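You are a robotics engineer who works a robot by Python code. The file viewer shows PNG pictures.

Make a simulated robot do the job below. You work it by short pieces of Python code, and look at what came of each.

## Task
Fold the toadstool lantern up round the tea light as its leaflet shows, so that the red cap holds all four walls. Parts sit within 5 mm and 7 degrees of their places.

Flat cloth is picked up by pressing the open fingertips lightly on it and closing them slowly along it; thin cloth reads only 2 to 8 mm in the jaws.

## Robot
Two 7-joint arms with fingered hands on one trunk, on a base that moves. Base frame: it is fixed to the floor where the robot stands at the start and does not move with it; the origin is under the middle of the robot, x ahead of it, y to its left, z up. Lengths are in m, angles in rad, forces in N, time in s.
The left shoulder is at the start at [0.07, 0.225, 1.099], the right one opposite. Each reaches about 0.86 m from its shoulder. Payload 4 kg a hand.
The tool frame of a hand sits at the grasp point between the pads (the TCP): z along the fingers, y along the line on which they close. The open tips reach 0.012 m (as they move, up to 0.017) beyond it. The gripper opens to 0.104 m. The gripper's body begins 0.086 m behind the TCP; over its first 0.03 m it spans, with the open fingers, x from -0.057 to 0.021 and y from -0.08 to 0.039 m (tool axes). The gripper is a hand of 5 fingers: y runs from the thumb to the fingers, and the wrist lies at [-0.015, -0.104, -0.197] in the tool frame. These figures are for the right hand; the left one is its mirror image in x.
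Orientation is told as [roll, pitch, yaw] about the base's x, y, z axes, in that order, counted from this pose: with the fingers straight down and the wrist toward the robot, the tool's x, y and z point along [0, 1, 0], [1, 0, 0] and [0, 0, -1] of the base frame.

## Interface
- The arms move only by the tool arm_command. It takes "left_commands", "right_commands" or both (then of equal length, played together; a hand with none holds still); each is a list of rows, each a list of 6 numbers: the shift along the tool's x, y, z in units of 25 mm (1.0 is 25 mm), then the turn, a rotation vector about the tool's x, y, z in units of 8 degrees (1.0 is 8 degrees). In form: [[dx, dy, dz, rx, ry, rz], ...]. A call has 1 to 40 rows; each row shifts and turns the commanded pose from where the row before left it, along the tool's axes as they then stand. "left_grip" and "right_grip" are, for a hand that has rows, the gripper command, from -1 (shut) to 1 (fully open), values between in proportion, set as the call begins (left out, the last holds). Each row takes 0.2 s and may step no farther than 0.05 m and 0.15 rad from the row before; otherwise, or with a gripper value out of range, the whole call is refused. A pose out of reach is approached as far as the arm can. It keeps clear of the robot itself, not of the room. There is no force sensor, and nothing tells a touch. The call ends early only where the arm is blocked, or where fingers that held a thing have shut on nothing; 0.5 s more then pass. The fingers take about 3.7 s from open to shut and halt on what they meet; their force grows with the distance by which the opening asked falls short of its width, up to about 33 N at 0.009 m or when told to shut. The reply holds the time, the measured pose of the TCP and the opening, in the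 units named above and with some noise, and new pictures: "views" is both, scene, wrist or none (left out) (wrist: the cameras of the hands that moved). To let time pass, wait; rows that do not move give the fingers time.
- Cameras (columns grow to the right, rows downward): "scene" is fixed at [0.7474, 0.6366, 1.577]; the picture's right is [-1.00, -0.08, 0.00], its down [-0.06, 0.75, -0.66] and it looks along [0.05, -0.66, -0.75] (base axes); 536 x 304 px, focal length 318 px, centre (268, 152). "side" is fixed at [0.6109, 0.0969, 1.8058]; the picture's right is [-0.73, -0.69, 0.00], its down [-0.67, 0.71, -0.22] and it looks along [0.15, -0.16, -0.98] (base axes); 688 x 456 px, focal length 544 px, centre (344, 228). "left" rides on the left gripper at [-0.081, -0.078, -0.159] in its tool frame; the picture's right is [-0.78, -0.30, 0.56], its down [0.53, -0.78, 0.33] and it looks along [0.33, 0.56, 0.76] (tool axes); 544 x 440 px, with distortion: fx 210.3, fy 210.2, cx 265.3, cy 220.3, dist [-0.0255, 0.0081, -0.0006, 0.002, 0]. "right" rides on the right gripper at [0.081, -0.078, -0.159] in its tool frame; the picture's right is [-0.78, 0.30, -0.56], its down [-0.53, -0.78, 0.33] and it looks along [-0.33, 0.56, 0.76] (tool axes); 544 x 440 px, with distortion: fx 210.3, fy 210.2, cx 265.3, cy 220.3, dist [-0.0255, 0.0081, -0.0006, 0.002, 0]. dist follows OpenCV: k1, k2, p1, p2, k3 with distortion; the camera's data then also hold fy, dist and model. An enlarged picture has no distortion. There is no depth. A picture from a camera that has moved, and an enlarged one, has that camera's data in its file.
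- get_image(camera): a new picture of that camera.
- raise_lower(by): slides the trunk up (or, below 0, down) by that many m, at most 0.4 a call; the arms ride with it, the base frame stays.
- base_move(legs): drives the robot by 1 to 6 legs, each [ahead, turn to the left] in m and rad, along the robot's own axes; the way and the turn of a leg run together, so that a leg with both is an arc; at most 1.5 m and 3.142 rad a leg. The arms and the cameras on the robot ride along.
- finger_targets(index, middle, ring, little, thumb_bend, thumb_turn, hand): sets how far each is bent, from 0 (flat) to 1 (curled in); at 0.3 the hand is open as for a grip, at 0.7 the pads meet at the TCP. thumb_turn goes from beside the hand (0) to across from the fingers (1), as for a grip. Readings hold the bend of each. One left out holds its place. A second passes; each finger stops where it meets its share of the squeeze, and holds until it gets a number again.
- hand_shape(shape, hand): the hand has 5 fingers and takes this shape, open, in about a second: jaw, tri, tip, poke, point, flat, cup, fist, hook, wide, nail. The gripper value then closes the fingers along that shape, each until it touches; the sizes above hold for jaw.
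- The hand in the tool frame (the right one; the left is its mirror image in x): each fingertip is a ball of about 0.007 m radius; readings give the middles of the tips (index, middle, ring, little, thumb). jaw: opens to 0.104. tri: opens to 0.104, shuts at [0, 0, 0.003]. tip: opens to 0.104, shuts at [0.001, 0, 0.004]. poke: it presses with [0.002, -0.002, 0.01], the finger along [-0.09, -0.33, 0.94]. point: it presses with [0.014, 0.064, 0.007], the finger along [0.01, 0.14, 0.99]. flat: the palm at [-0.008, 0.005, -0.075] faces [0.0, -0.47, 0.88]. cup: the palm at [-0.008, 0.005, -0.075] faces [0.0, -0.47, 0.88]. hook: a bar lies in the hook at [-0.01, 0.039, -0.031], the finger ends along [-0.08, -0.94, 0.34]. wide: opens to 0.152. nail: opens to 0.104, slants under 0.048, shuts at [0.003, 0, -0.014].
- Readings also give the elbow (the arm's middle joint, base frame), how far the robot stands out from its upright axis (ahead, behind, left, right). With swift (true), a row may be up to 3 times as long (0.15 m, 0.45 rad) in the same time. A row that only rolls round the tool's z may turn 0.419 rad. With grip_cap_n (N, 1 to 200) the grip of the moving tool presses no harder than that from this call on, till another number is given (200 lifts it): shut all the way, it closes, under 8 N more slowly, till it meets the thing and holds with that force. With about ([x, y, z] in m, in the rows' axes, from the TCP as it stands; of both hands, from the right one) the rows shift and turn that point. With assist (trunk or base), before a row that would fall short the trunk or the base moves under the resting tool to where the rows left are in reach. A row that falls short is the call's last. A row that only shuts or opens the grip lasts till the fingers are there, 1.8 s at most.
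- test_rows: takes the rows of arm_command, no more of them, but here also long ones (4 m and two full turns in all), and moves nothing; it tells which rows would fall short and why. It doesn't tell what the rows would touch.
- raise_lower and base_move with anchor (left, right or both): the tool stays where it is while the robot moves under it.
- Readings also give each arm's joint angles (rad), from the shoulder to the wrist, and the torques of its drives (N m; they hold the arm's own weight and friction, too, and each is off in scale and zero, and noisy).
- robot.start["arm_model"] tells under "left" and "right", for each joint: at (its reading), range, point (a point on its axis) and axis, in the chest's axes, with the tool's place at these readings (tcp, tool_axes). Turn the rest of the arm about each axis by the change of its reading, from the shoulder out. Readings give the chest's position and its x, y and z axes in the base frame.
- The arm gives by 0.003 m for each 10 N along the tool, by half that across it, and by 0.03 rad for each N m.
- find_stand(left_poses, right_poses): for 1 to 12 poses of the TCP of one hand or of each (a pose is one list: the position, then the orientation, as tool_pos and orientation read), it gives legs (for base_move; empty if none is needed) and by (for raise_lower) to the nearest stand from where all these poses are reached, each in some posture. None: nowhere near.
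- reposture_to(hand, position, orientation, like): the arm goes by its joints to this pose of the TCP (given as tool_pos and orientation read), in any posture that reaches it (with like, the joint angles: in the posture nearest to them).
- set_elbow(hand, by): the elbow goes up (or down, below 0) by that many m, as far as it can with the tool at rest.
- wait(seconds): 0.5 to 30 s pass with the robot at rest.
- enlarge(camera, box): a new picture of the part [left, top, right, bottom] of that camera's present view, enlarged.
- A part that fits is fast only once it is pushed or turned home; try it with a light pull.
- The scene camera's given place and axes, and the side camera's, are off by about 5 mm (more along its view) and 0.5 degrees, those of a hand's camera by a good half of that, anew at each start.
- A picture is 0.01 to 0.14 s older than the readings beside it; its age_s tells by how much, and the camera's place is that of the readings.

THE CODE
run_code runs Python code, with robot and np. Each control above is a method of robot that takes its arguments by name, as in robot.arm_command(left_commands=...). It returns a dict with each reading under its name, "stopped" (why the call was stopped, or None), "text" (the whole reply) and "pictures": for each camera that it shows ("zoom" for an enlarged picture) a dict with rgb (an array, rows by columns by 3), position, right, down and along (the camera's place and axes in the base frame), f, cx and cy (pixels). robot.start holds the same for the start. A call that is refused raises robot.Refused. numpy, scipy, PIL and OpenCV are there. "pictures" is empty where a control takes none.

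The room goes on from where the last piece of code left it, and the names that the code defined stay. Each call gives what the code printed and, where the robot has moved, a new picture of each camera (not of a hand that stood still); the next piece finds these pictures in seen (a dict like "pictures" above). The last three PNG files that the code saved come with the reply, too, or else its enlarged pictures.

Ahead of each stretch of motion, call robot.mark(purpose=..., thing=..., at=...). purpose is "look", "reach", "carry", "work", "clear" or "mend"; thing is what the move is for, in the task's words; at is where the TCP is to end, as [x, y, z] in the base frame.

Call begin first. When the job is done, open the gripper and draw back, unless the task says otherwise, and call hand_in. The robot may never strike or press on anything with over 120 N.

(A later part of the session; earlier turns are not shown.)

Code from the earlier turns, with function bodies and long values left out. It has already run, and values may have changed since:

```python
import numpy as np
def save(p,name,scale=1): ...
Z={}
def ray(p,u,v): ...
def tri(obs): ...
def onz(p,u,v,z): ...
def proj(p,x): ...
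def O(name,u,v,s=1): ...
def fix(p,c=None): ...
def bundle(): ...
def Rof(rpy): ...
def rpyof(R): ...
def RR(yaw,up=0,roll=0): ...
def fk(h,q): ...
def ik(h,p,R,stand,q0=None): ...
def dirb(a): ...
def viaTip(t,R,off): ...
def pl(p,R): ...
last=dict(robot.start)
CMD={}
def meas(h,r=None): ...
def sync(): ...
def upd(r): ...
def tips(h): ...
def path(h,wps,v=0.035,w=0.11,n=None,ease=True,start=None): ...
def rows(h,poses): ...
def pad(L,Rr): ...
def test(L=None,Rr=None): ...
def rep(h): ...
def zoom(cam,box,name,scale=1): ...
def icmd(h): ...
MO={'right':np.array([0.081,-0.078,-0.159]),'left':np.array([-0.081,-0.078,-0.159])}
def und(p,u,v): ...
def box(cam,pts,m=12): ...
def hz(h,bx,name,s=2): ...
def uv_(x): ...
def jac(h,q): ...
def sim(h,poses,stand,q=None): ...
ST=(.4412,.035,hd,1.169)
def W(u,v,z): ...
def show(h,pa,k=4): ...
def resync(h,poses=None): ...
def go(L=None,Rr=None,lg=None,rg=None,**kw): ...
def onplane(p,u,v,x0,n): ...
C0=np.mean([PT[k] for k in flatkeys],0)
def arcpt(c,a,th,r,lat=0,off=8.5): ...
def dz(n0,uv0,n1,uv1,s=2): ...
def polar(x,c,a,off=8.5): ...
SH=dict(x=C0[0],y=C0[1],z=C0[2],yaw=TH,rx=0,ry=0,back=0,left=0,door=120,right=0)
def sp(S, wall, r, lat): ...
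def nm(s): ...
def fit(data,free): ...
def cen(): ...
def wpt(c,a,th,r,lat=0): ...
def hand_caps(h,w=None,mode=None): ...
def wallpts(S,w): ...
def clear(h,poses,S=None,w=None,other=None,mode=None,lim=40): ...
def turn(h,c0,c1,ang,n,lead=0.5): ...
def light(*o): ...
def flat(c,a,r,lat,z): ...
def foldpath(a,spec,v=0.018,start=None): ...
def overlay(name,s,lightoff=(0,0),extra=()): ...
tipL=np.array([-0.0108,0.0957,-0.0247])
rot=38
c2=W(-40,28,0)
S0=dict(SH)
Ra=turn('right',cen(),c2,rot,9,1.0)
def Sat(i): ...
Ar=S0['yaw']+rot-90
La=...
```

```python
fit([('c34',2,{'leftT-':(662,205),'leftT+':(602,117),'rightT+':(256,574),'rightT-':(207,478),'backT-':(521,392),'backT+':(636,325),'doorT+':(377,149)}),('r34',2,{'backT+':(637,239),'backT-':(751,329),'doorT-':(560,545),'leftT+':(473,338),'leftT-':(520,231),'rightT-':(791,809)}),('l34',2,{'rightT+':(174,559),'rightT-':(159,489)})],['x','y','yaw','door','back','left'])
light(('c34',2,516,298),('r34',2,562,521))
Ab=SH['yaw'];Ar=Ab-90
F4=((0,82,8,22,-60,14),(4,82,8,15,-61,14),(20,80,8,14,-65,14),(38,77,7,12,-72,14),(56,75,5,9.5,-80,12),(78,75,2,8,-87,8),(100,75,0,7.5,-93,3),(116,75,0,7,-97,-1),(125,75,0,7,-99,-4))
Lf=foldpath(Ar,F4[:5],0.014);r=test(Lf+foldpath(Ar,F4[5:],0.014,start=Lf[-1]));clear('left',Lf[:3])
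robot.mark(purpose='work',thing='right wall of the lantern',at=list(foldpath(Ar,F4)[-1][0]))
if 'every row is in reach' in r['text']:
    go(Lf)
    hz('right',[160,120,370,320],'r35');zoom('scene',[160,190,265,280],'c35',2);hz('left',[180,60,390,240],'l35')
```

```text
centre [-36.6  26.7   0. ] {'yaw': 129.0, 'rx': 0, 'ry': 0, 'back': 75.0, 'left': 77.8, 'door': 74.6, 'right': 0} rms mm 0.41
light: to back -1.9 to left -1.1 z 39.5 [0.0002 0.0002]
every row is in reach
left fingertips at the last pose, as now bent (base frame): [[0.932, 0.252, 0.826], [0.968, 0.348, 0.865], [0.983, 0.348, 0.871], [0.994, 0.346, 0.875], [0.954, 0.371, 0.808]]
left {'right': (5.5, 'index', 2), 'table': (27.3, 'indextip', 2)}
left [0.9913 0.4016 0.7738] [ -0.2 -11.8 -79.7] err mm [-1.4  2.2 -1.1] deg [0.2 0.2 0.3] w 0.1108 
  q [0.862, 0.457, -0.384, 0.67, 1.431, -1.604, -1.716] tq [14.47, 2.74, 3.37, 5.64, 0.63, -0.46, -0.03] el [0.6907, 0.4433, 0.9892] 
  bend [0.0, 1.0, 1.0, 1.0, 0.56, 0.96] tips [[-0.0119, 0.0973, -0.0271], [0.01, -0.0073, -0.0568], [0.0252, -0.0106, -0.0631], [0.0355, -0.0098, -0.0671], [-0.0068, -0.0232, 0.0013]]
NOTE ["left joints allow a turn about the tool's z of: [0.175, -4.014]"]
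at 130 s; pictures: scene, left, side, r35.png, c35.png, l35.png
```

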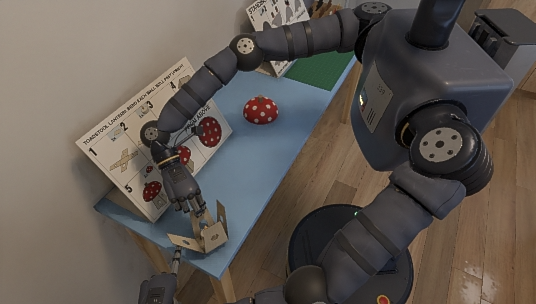

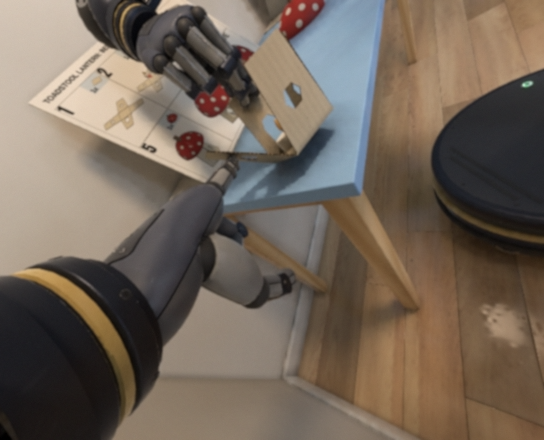

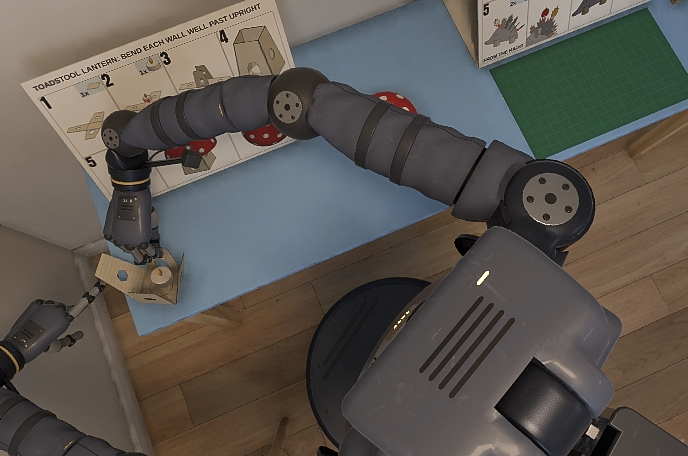

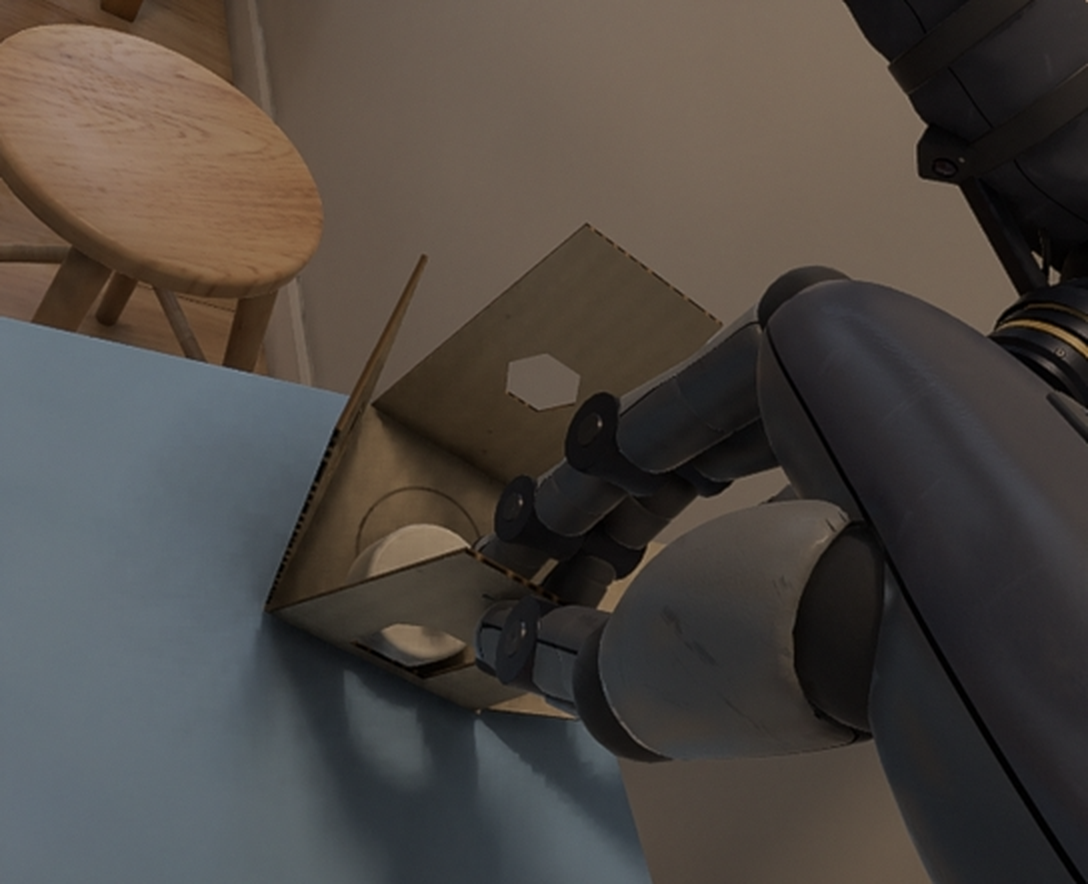

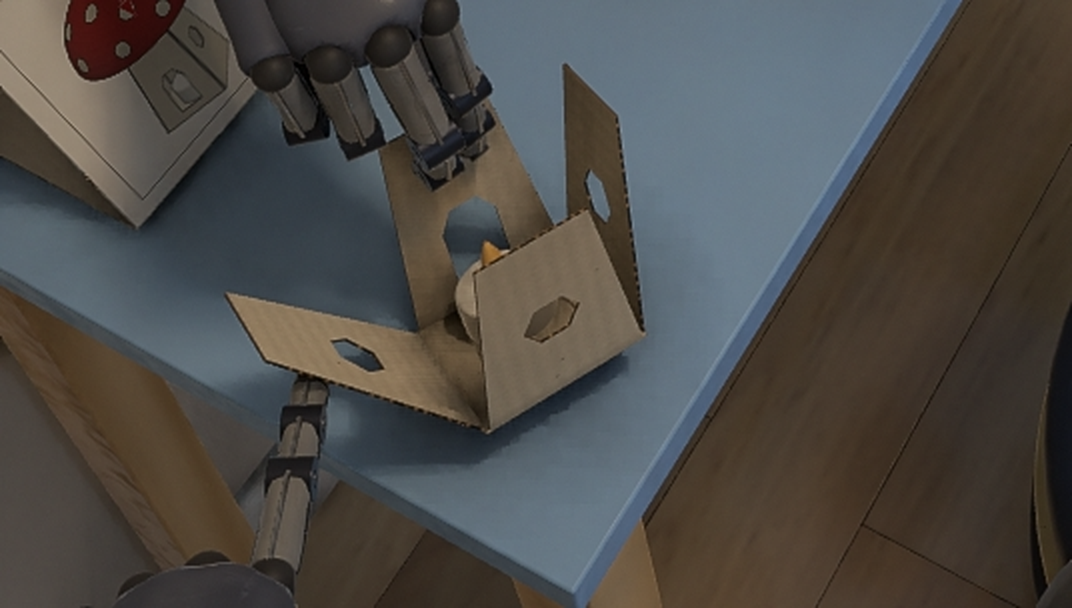

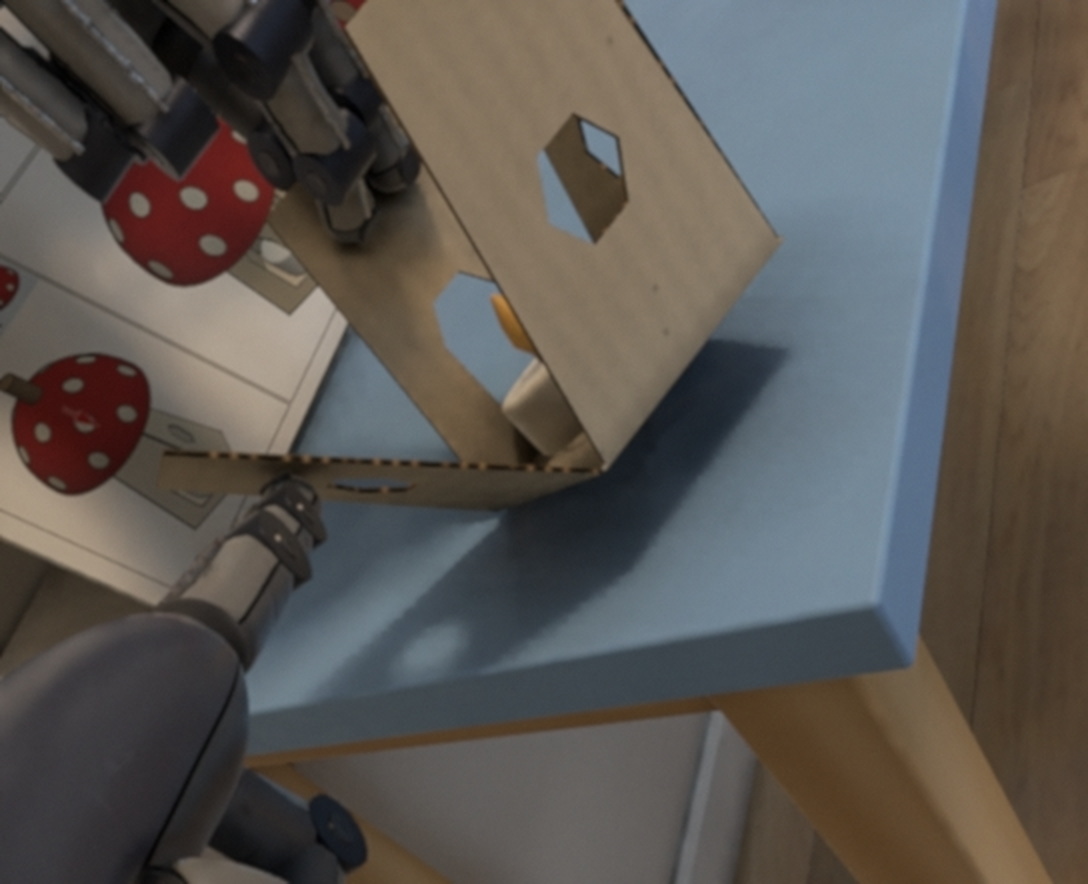

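```python
Sflat=dict(SH)
SH.update(right=45,ry=-18,door=92)
fit([('c35',2,{'leftT-':(616,114),'leftT+':(565,64),'rightT+':(267,363),'rightT-':(226,292),'backT-':(476,268),'backT+':(588,210),'doorT+':(378,149),'backB-':(488,433),'backB+':(644,335)}),('r35',2,{'backT+':(587,224),'backT-':(721,325),'doorT-':(468,549),'leftT+':(336,432),'leftT-':(424,255),'doorB-':(270,610)}),('l35',2,{'rightT+':(165,452),'backB-':(604,469),'backB+':(779,240),'backT-':(347,24)})],['x','y','z','yaw','rx','ry','door','right'])
def inwall(S,w,x):
    o=sp(S,w,0,0);er=(sp(S,w,1,0)-o)*1000;el=(sp(S,w,0,1)-o)*1000;n=np.cross(er,el);d=(x-o)*1000
    return np.array([d@er,d@el,d@n])
def fromwall(S,w,c):
    o=sp(S,w,0,0);er=(sp(S,w,1,0)-o)*1000;el=(sp(S,w,0,1)-o)*1000;n=np.cross(er,el)
    return o+(c[0]*er+c[1]*el+c[2]*n)/1000
tipL=np.array(last['left_fingertips'][0]);T=CMD['left'][0]+CMD['left'][1]@tipL
print(inwall(SH,'right',T),inwall(SH,'right',tips('left')[0]))
x,e=tri([(fix(Z['c35']),310/2,390/2),(fix(Z['l35']),298/2,512/2)]);print(inwall(SH,'right',x),e)
hz('left',[195,130,265,190],'l36');zoom('side',[75,245,165,315],'s36',1.5)
```

```text
centre [-37.1  28.1  13.8] {'yaw': 131.6, 'rx': -2.5, 'ry': -20.5, 'back': 75.0, 'left': 77.8, 'door': 92.9, 'right': 51.2} rms mm 0.58
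[ 61.4309  15.8255 -13.6494] [ 60.2965  17.2842 -15.4476]
[66.4225 15.4151 -9.4649] [0.0007923395112623285, 0.0007923395112618234]
at 130 s; pictures: l36.png, s36.png
```

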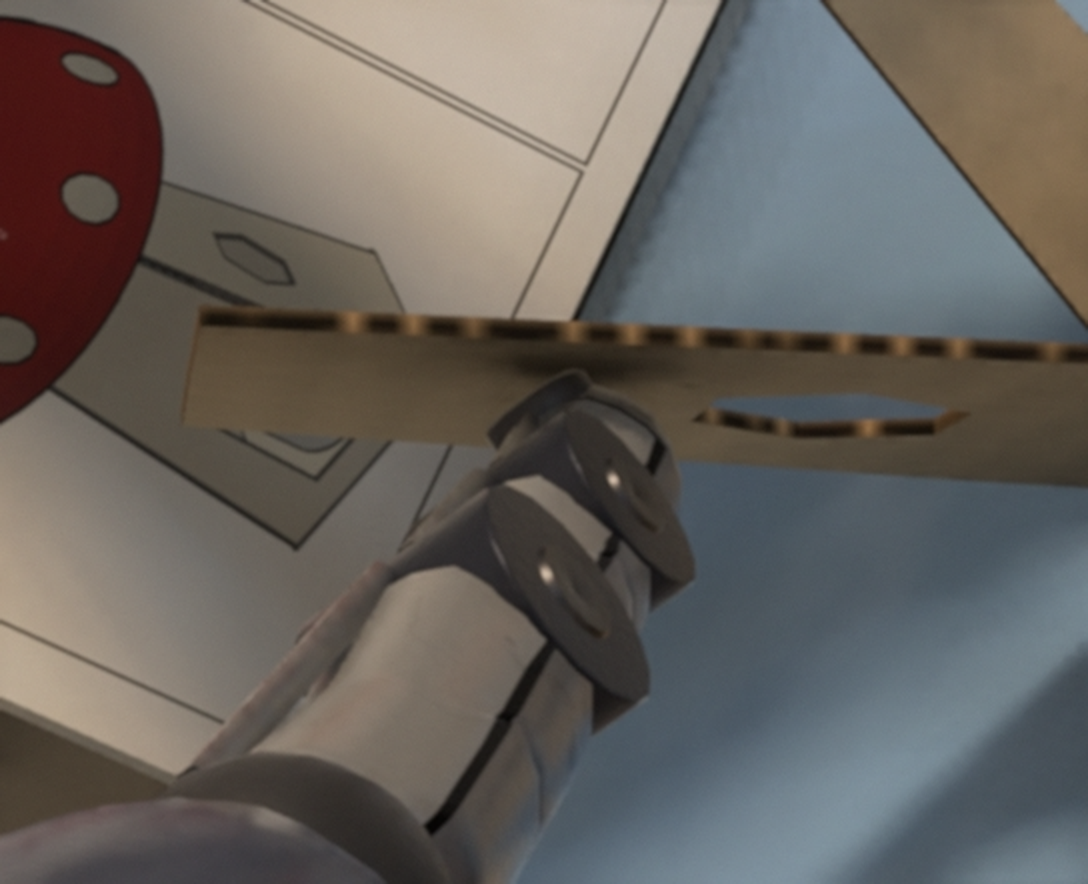

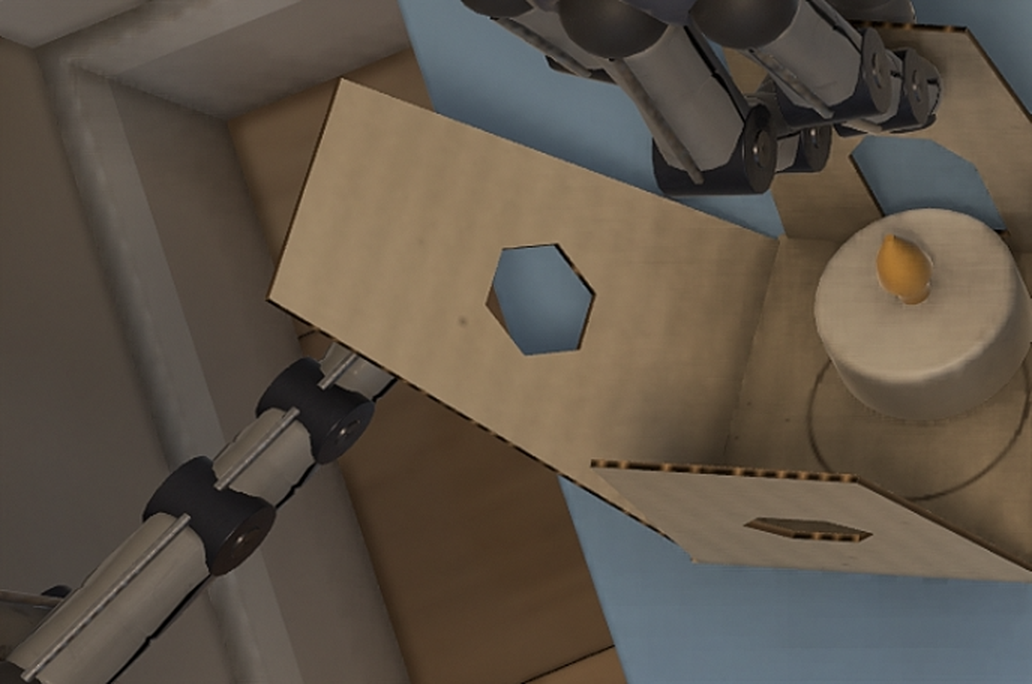

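```python
St=dict(SH);c0=inwall(St,'right',T);wp=[]
for k,yy,up in ((.33,-83,11),(.66,-86,9),(1,-89,7)):
    S={n:St[n]+(dict(Sflat,right=85)[n]-St[n])*k for n in St}
    wp.append(viaTip(fromwall(S,'right',c0+(np.array([68,11,-9.5])-c0)*k),RR(yy,up),tipL))
SH.update(Sflat);SH['right']=85
Lf=path('left',wp,v=0.009);r=test(Lf);clear('left',Lf,other=[CMD['right']])
go(Lf)
hz('right',[160,120,370,320],'r37');zoom('scene',[170,195,255,270],'c37',2);hz('left',[180,60,390,240],'l37')
```

```text
every row is in reach
left fingertips at the last pose, as now bent (base frame): [[0.967, 0.289, 0.834], [0.986, 0.402, 0.844], [1.001, 0.406, 0.85], [1.012, 0.406, 0.854], [0.968, 0.411, 0.784]]
left {'back': (36.7, 'index', 3), 'right': (4.3, 'indextip', 3), 'other': (60.6, 'indextip', 3)}
left [0.9759 0.3883 0.7873] [ -0.2  -6.9 -89. ] err mm [-1.2  1.4 -2.9] deg [ 0.1  0.2 -0.1] w 0.108 
  q [0.845, 0.475, -0.44, 0.831, 1.395, -1.695, -1.688] tq [13.6, 2.99, 4.2, 5.45, 0.72, -0.42, 0.0] el [0.689, 0.4459, 0.9873] 
  bend [0.0, 1.0, 1.0, 1.0, 0.56, 0.96] tips [[-0.0118, 0.0958, -0.0242], [0.01, -0.0073, -0.0568], [0.0252, -0.0106, -0.0631], [0.0355, -0.0098, -0.0671], [-0.0068, -0.0232, 0.0013]]
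NOTE ["left joints allow a turn about the tool's z of: [0.524, -4.538]"]
at 131 s; pictures: scene, left, side, r37.png, c37.png, l37.png
```

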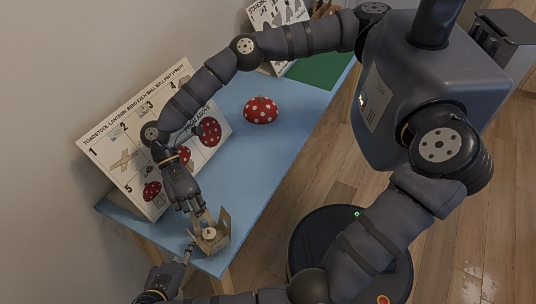

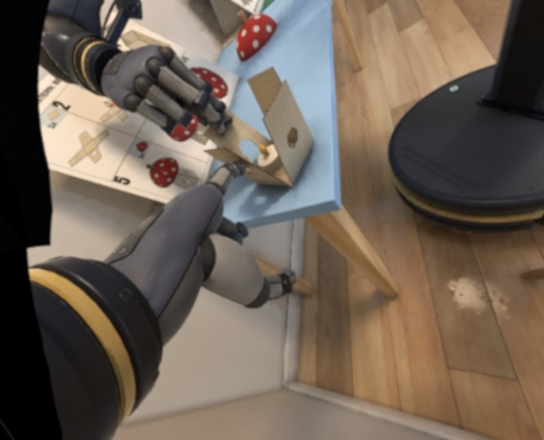

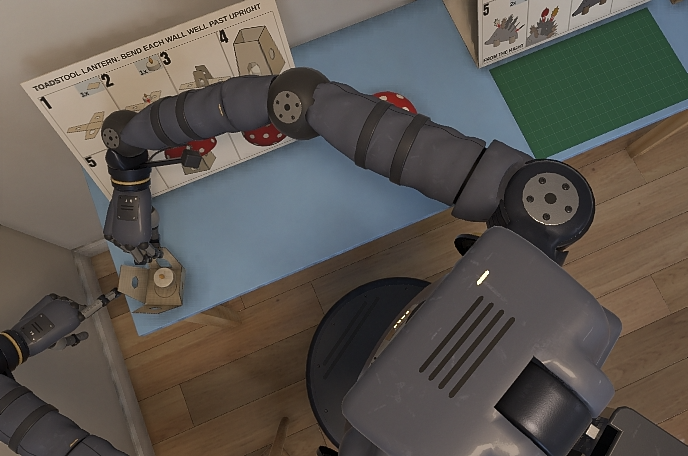

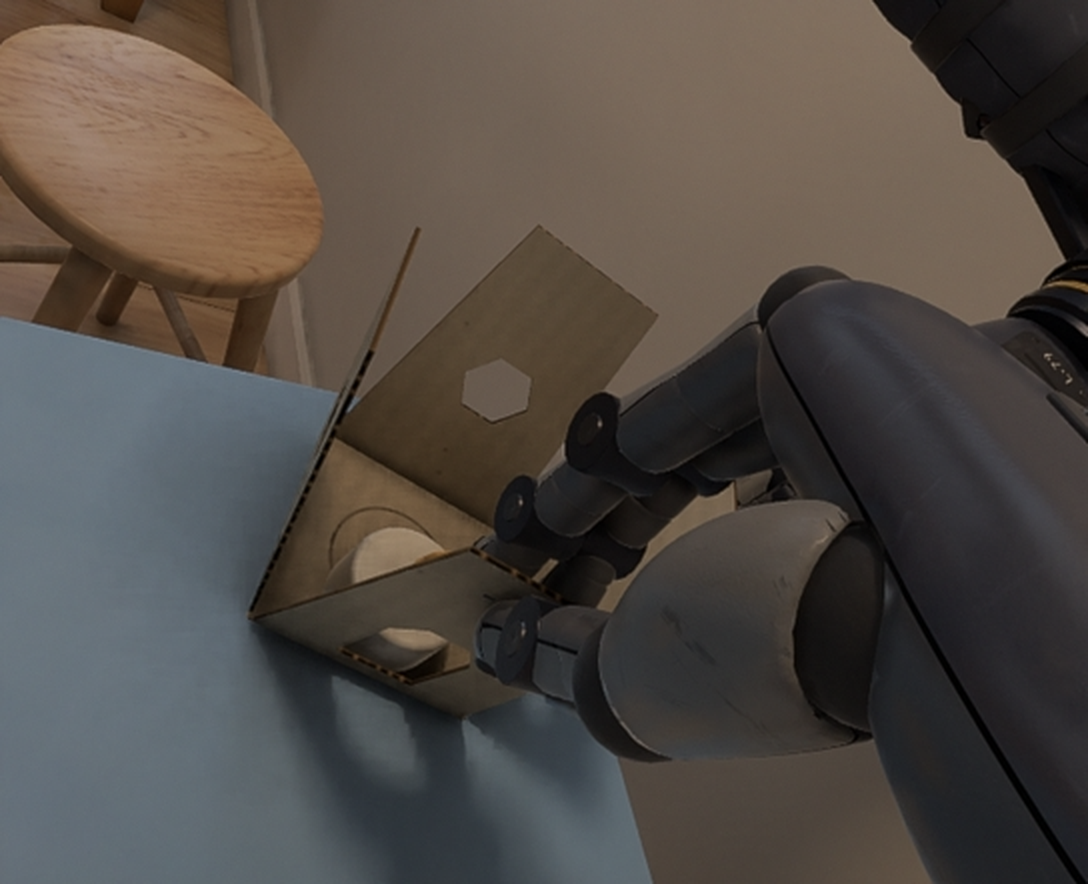

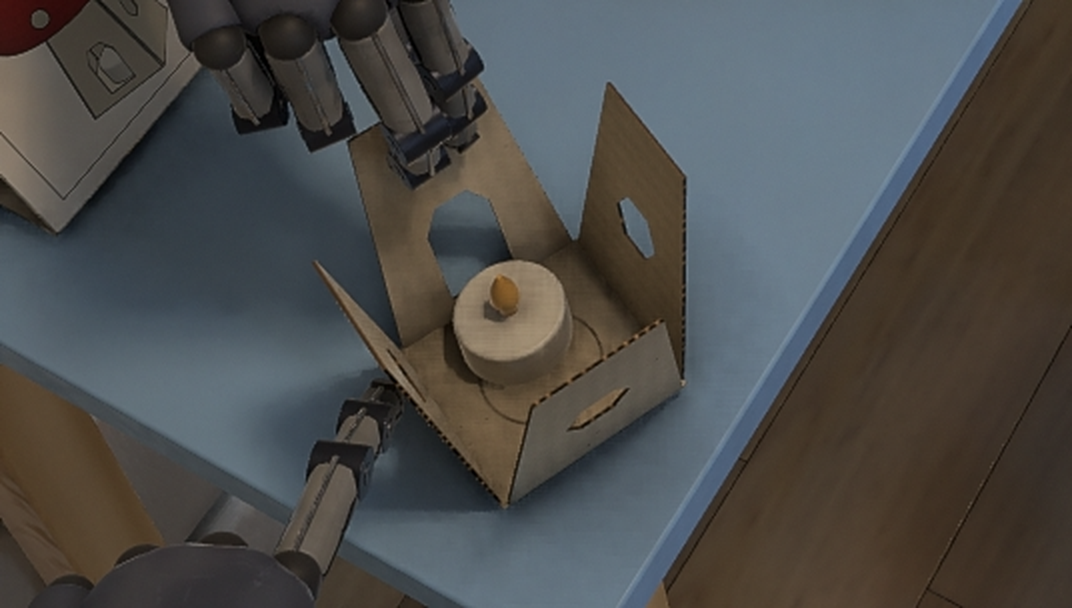

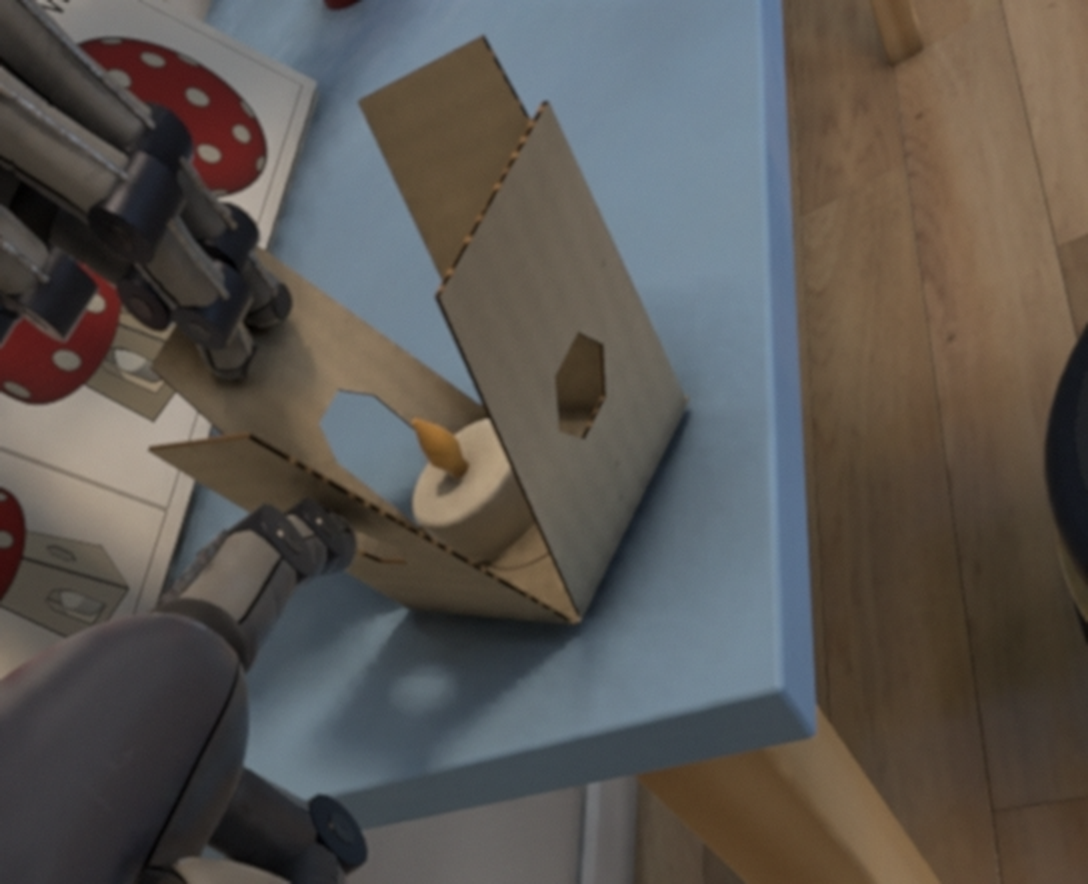

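```python
fit([('c37',2,{'leftT-':(685,176),'leftT+':(608,82),'rightT-':(315,261),'backT-':(531,405),'backT+':(662,320),'doorT+':(347,142),'backB-':(506,506),'backB+':(684,384)}),('r37',2,{'backT+':(540,226),'backT-':(659,315),'doorT-':(472,547),'leftT+':(372,352),'leftT-':(418,228),'doorB-':(250,617)}),('l37',2,{'rightT-':(150,449),'rightT+':(252,435),'backB-':(578,622),'backB+':(688,404),'backT-':(440,293),'backT+':(546,101),'leftT+':(360,101),'leftT-':(485,36)})],['x','y','z','rx','ry','yaw','door','right','left','back'])
light(('c37',2,501,276),('l37',2,415,420))
Ab=SH['yaw'];Ar=Ab-90
tipL=np.array(last['left_fingertips'][0]);T=CMD['left'][0]+CMD['left'][1]@tipL;c0=inwall(SH,'right',T);print(c0)
SH.update(z=C0[2],rx=0,ry=0)
Lf=foldpath(Ar,((100,69,9,8.5,-93,3),(114,70,8,7.5,-97,-1),(124,70,7,7,-99,-4)),0.012);r=test(Lf);clear('left',Lf,other=[CMD['right']])
if 'every row is in reach' in r['text']:
    go(Lf)
    hz('right',[160,120,370,320],'r38');zoom('scene',[170,195,255,270],'c38',2);hz('left',[190,100,350,250],'l38')
```

```text
centre [-38.1  24.1   1.9] {'yaw': 132.1, 'rx': -0.1, 'ry': -2.5, 'back': 75.0, 'left': 77.9, 'door': 77.6, 'right': 80.2} rms mm 0.29
light: to back -15.2 to left -0.5 z 42.3 [0.0005 0.0005]
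[63.9035 11.5568 -9.0653]
every row is in reach
left fingertips at the last pose, as now bent (base frame): [[0.928, 0.258, 0.823], [0.965, 0.354, 0.862], [0.98, 0.354, 0.868], [0.991, 0.352, 0.872], [0.951, 0.377, 0.805]]
left {'back': (22.0, 'index', 4), 'right': (-7.5, 'index', 1), 'other': (42.2, 'indextip', 3)}
left [0.9547 0.3525 0.8031] [ -0.3   4.1 -98.8] err mm [-1.   0.6 -3.5] deg [0.1 0.3 0.2] w 0.1075 
  q [0.796, 0.489, -0.539, 1.152, 1.299, -1.752, -1.553] tq [13.07, 2.49, 5.06, 5.28, 0.52, -0.2, 0.03] el [0.675, 0.4475, 0.9738] 
  bend [0.01, 1.0, 1.0, 1.0, 0.56, 0.96] tips [[-0.0118, 0.0958, -0.0242], [0.01, -0.0073, -0.0568], [0.0252, -0.0106, -0.0631], [0.0355, -0.0098, -0.0671], [-0.0068, -0.0232, 0.0013]]
NOTE ["left joints allow a turn about the tool's z of: [1.745, -3.491]"]
at 133 s; pictures: scene, left, side, r38.png, c38.png, l38.png
```

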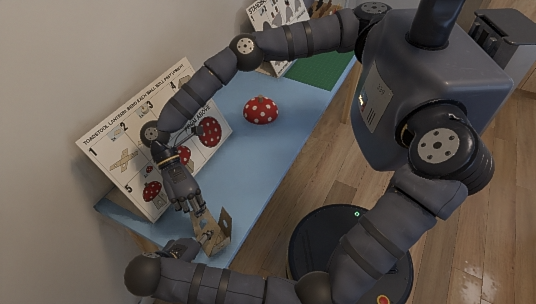

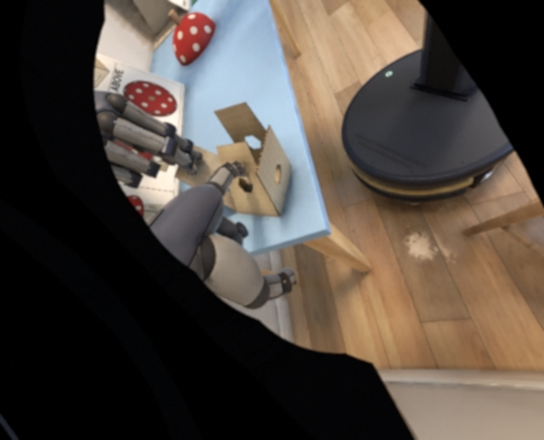

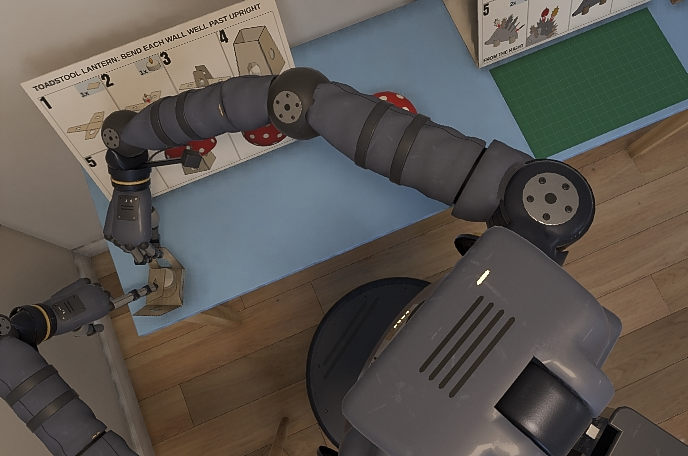

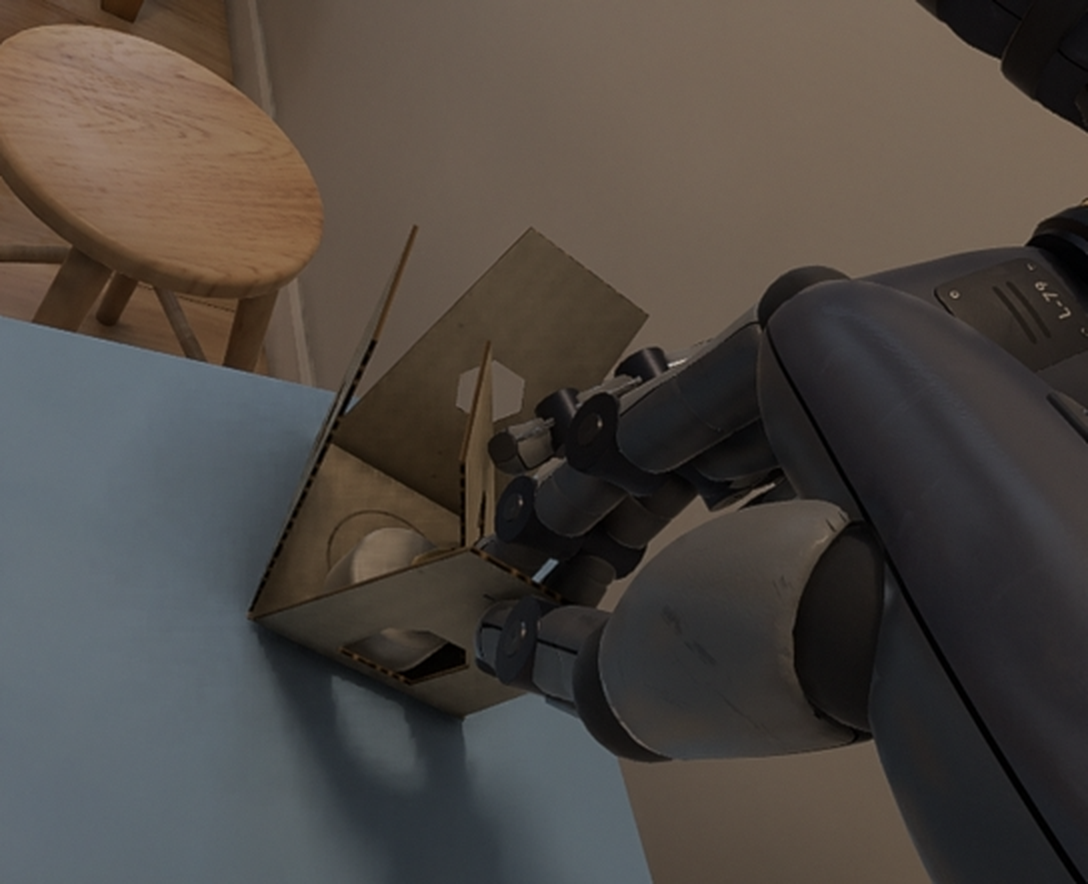

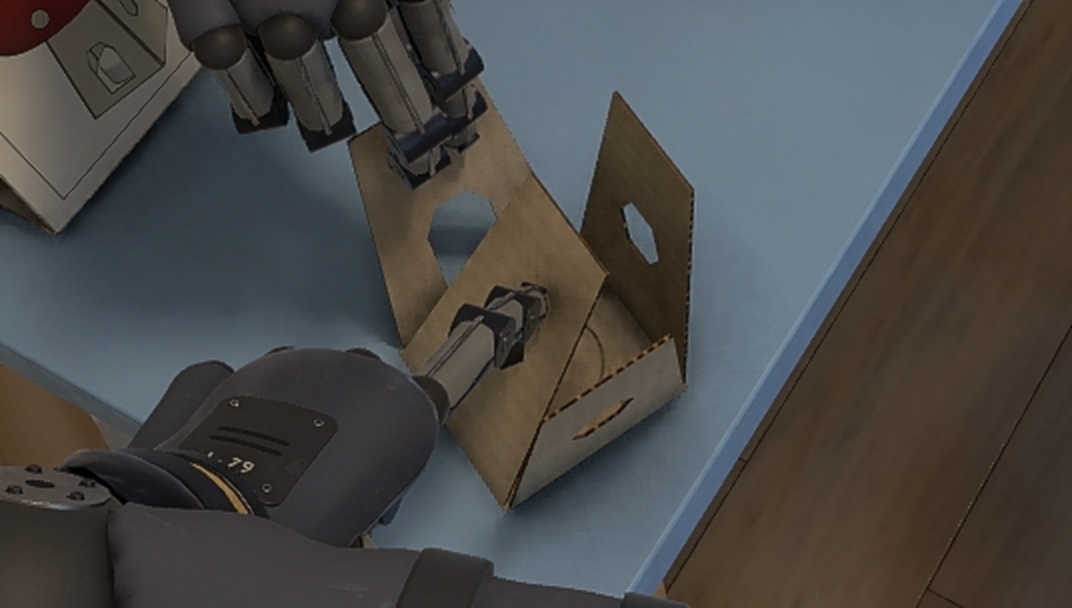

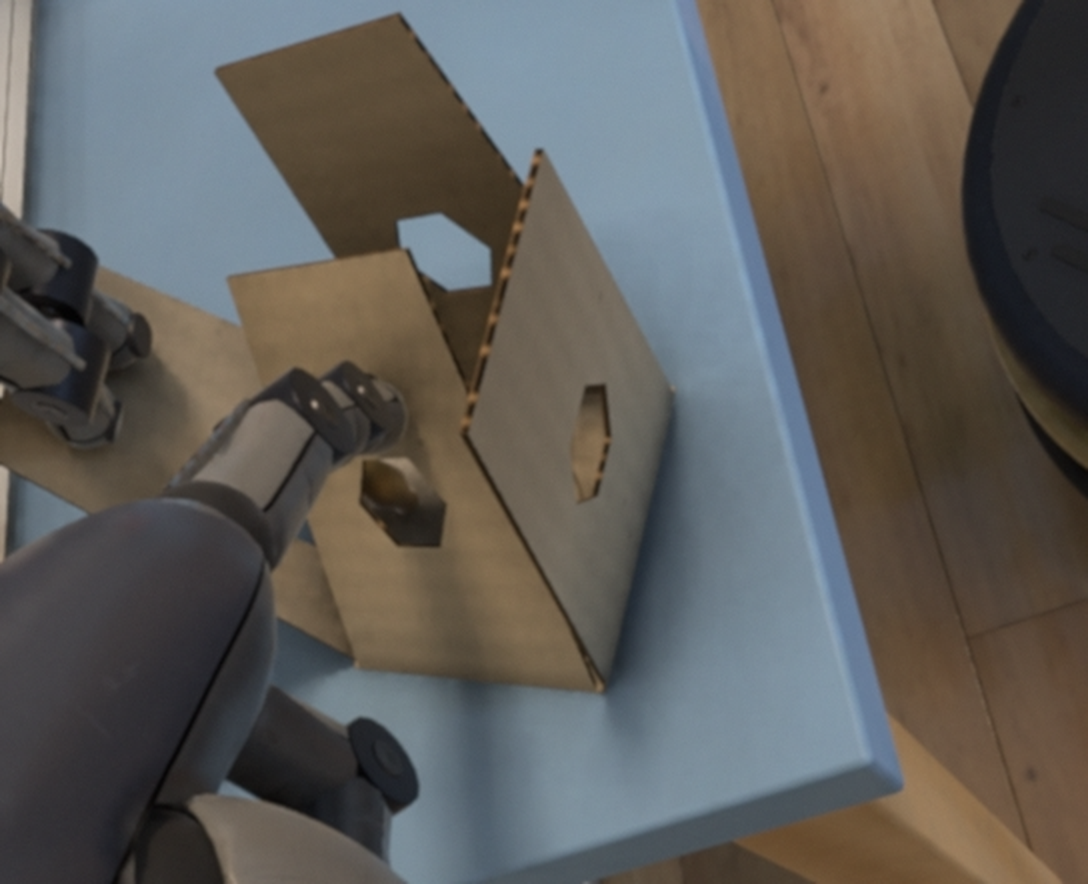

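```python
SH['right']=122
fit([('c38',2,{'leftT-':(693,188),'leftT+':(615,91),'rightT-':(530,174),'rightT+':(608,273),'backT-':(542,421),'backT+':(672,335),'doorT+':(347,142),'backB-':(507,511),'backB+':(686,385)}),('r38',2,{'backT+':(531,228),'backT-':(649,316),'doorT-':(472,547),'leftT+':(375,341),'leftT-':(415,226),'doorB-':(250,617),'rightT+':(488,341),'rightT-':(462,462)}),('l38',2,{'rightT-':(228,277),'rightT+':(407,250),'backB-':(602,691),'backB+':(674,391),'backT-':(465,432),'backT+':(539,149),'leftT+':(216,70),'leftT-':(401,13)})],['x','y','yaw','door','right','left','back'])
Ab=SH['yaw'];Ar=Ab-90
tipL=np.array(last['left_fingertips'][0])
th,r0,lat=polar(CMD['left'][0]+CMD['left'][1]@tipL,cen(),Ar,7);add=float(np.clip(131.5-SH['right'],0.2,12));print(th,r0,lat,add)
def camgap(h,pa):
    o=[]
    for (q,el),(p,R) in zip(sim(h,pa,ST),pa):
        w=p+R@(np.array([-.015,-.104,-.197])*([1,1,1] if h=='right' else [-1,1,1]));c=p+R@MO[h];d=(el-w)/np.linalg.norm(el-w)
        o.append(round(1000*float(np.linalg.norm(c-w-d*max(0,(c-w)@d)))))
    print('camera to forearm axis',o)
camgap('left',[CMD['left']])
L1=foldpath(Ar,((th+add,r0+1,lat,7,-93,1),),0.004)
L2=foldpath(Ar,((116,r0+1,lat,7.5,-91,3),(98,r0+2,lat,8.5,-88,6),(80,r0+2,lat,9,-85,8),(62,r0+2,lat,9,-82,10)),0.014,start=L1[-1])
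r=test(L1+L2);clear('left',L1+L2,other=[CMD['right']]);camgap('left',L1+L2)
if 'every row is in reach' in r['text']:
    go(L1);upd(robot.wait(seconds=9));zoom('scene',[170,195,255,270],'c39',2)
    robot.mark(purpose='clear',thing='right wall of the lantern',at=list(L2[-1][0]))
    go(L2)
    zoom('scene',[170,195,255,270],'c40',2);hz('left',[200,60,380,230],'l40')
```

```text
centre [-38.   23.7   0. ] {'yaw': 132.2, 'rx': 0, 'ry': 0, 'back': 74.9, 'left': 77.9, 'door': 75.2, 'right': 126.2} rms mm 0.29
123.78775987690567 69.85191179950718 7.288698389282239 5.278949618387486
camera to forearm axis [31]
every row is in reach
left fingertips at the last pose, as now bent (base frame): [[0.983, 0.308, 0.82], [0.99, 0.418, 0.834], [1.004, 0.424, 0.839], [1.015, 0.426, 0.843], [0.972, 0.422, 0.773]]
left {'back': (12.4, 'index', 5), 'left': (36.5, 'indextip', 5), 'right': (-2.1, 'indextip', 5), 'other': (40.9, 'indextip', 7)}
camera to forearm axis [31, 32, 32, 33, 34, 35, 35, 35, 36, 38, 40, 43, 45]
left [0.9399 0.349  0.7935] [ -0.2  -0.6 -92.8] err mm [-1.1  0.8 -2.1] deg [0.4 0.2 0.2] w 0.1075 
  q [0.709, 0.529, -0.487, 1.211, 1.37, -1.684, -1.487] tq [13.15, 2.79, 4.8, 4.99, 0.49, -0.23, -0.05] el [0.6523, 0.4561, 0.9613] 
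  bend [0.01, 1.0, 1.0, 1.0, 0.56, 0.96] tips [[-0.0118, 0.0958, -0.0242], [0.01, -0.0073, -0.0568], [0.0252, -0.0106, -0.0631], [0.0355, -0.0098, -0.0671], [-0.0068, -0.0232, 0.0013]]
NOTE ["left joints allow a turn about the tool's z of: [1.745, -3.316]"]
left [0.9814 0.3999 0.7791] [ -0.2  -9.8 -82. ] err mm [-1.9  1.1 -1.7] deg [ 0.2  0.3 -0.1] w 0.1076 
  q [0.831, 0.485, -0.403, 0.77, 1.429, -1.627, -1.672] tq [13.64, 3.33, 3.92, 5.7, 0.57, -0.23, 0.04] el [0.6836, 0.4491, 0.9843] 
  bend [0.01, 1.0, 1.0, 1.0, 0.56, 0.96] tips [[-0.0118, 0.0958, -0.0242], [0.01, -0.0073, -0.0568], [0.0252, -0.0106, -0.0631], [0.0355, -0.0098, -0.0671], [-0.0068, -0.0232, 0.0013]]
NOTE ["left joints allow a turn about the tool's z of: [0.349, -4.363]"]
at 145 s; pictures: scene, left, side, c39.png, c40.png, l40.png
```

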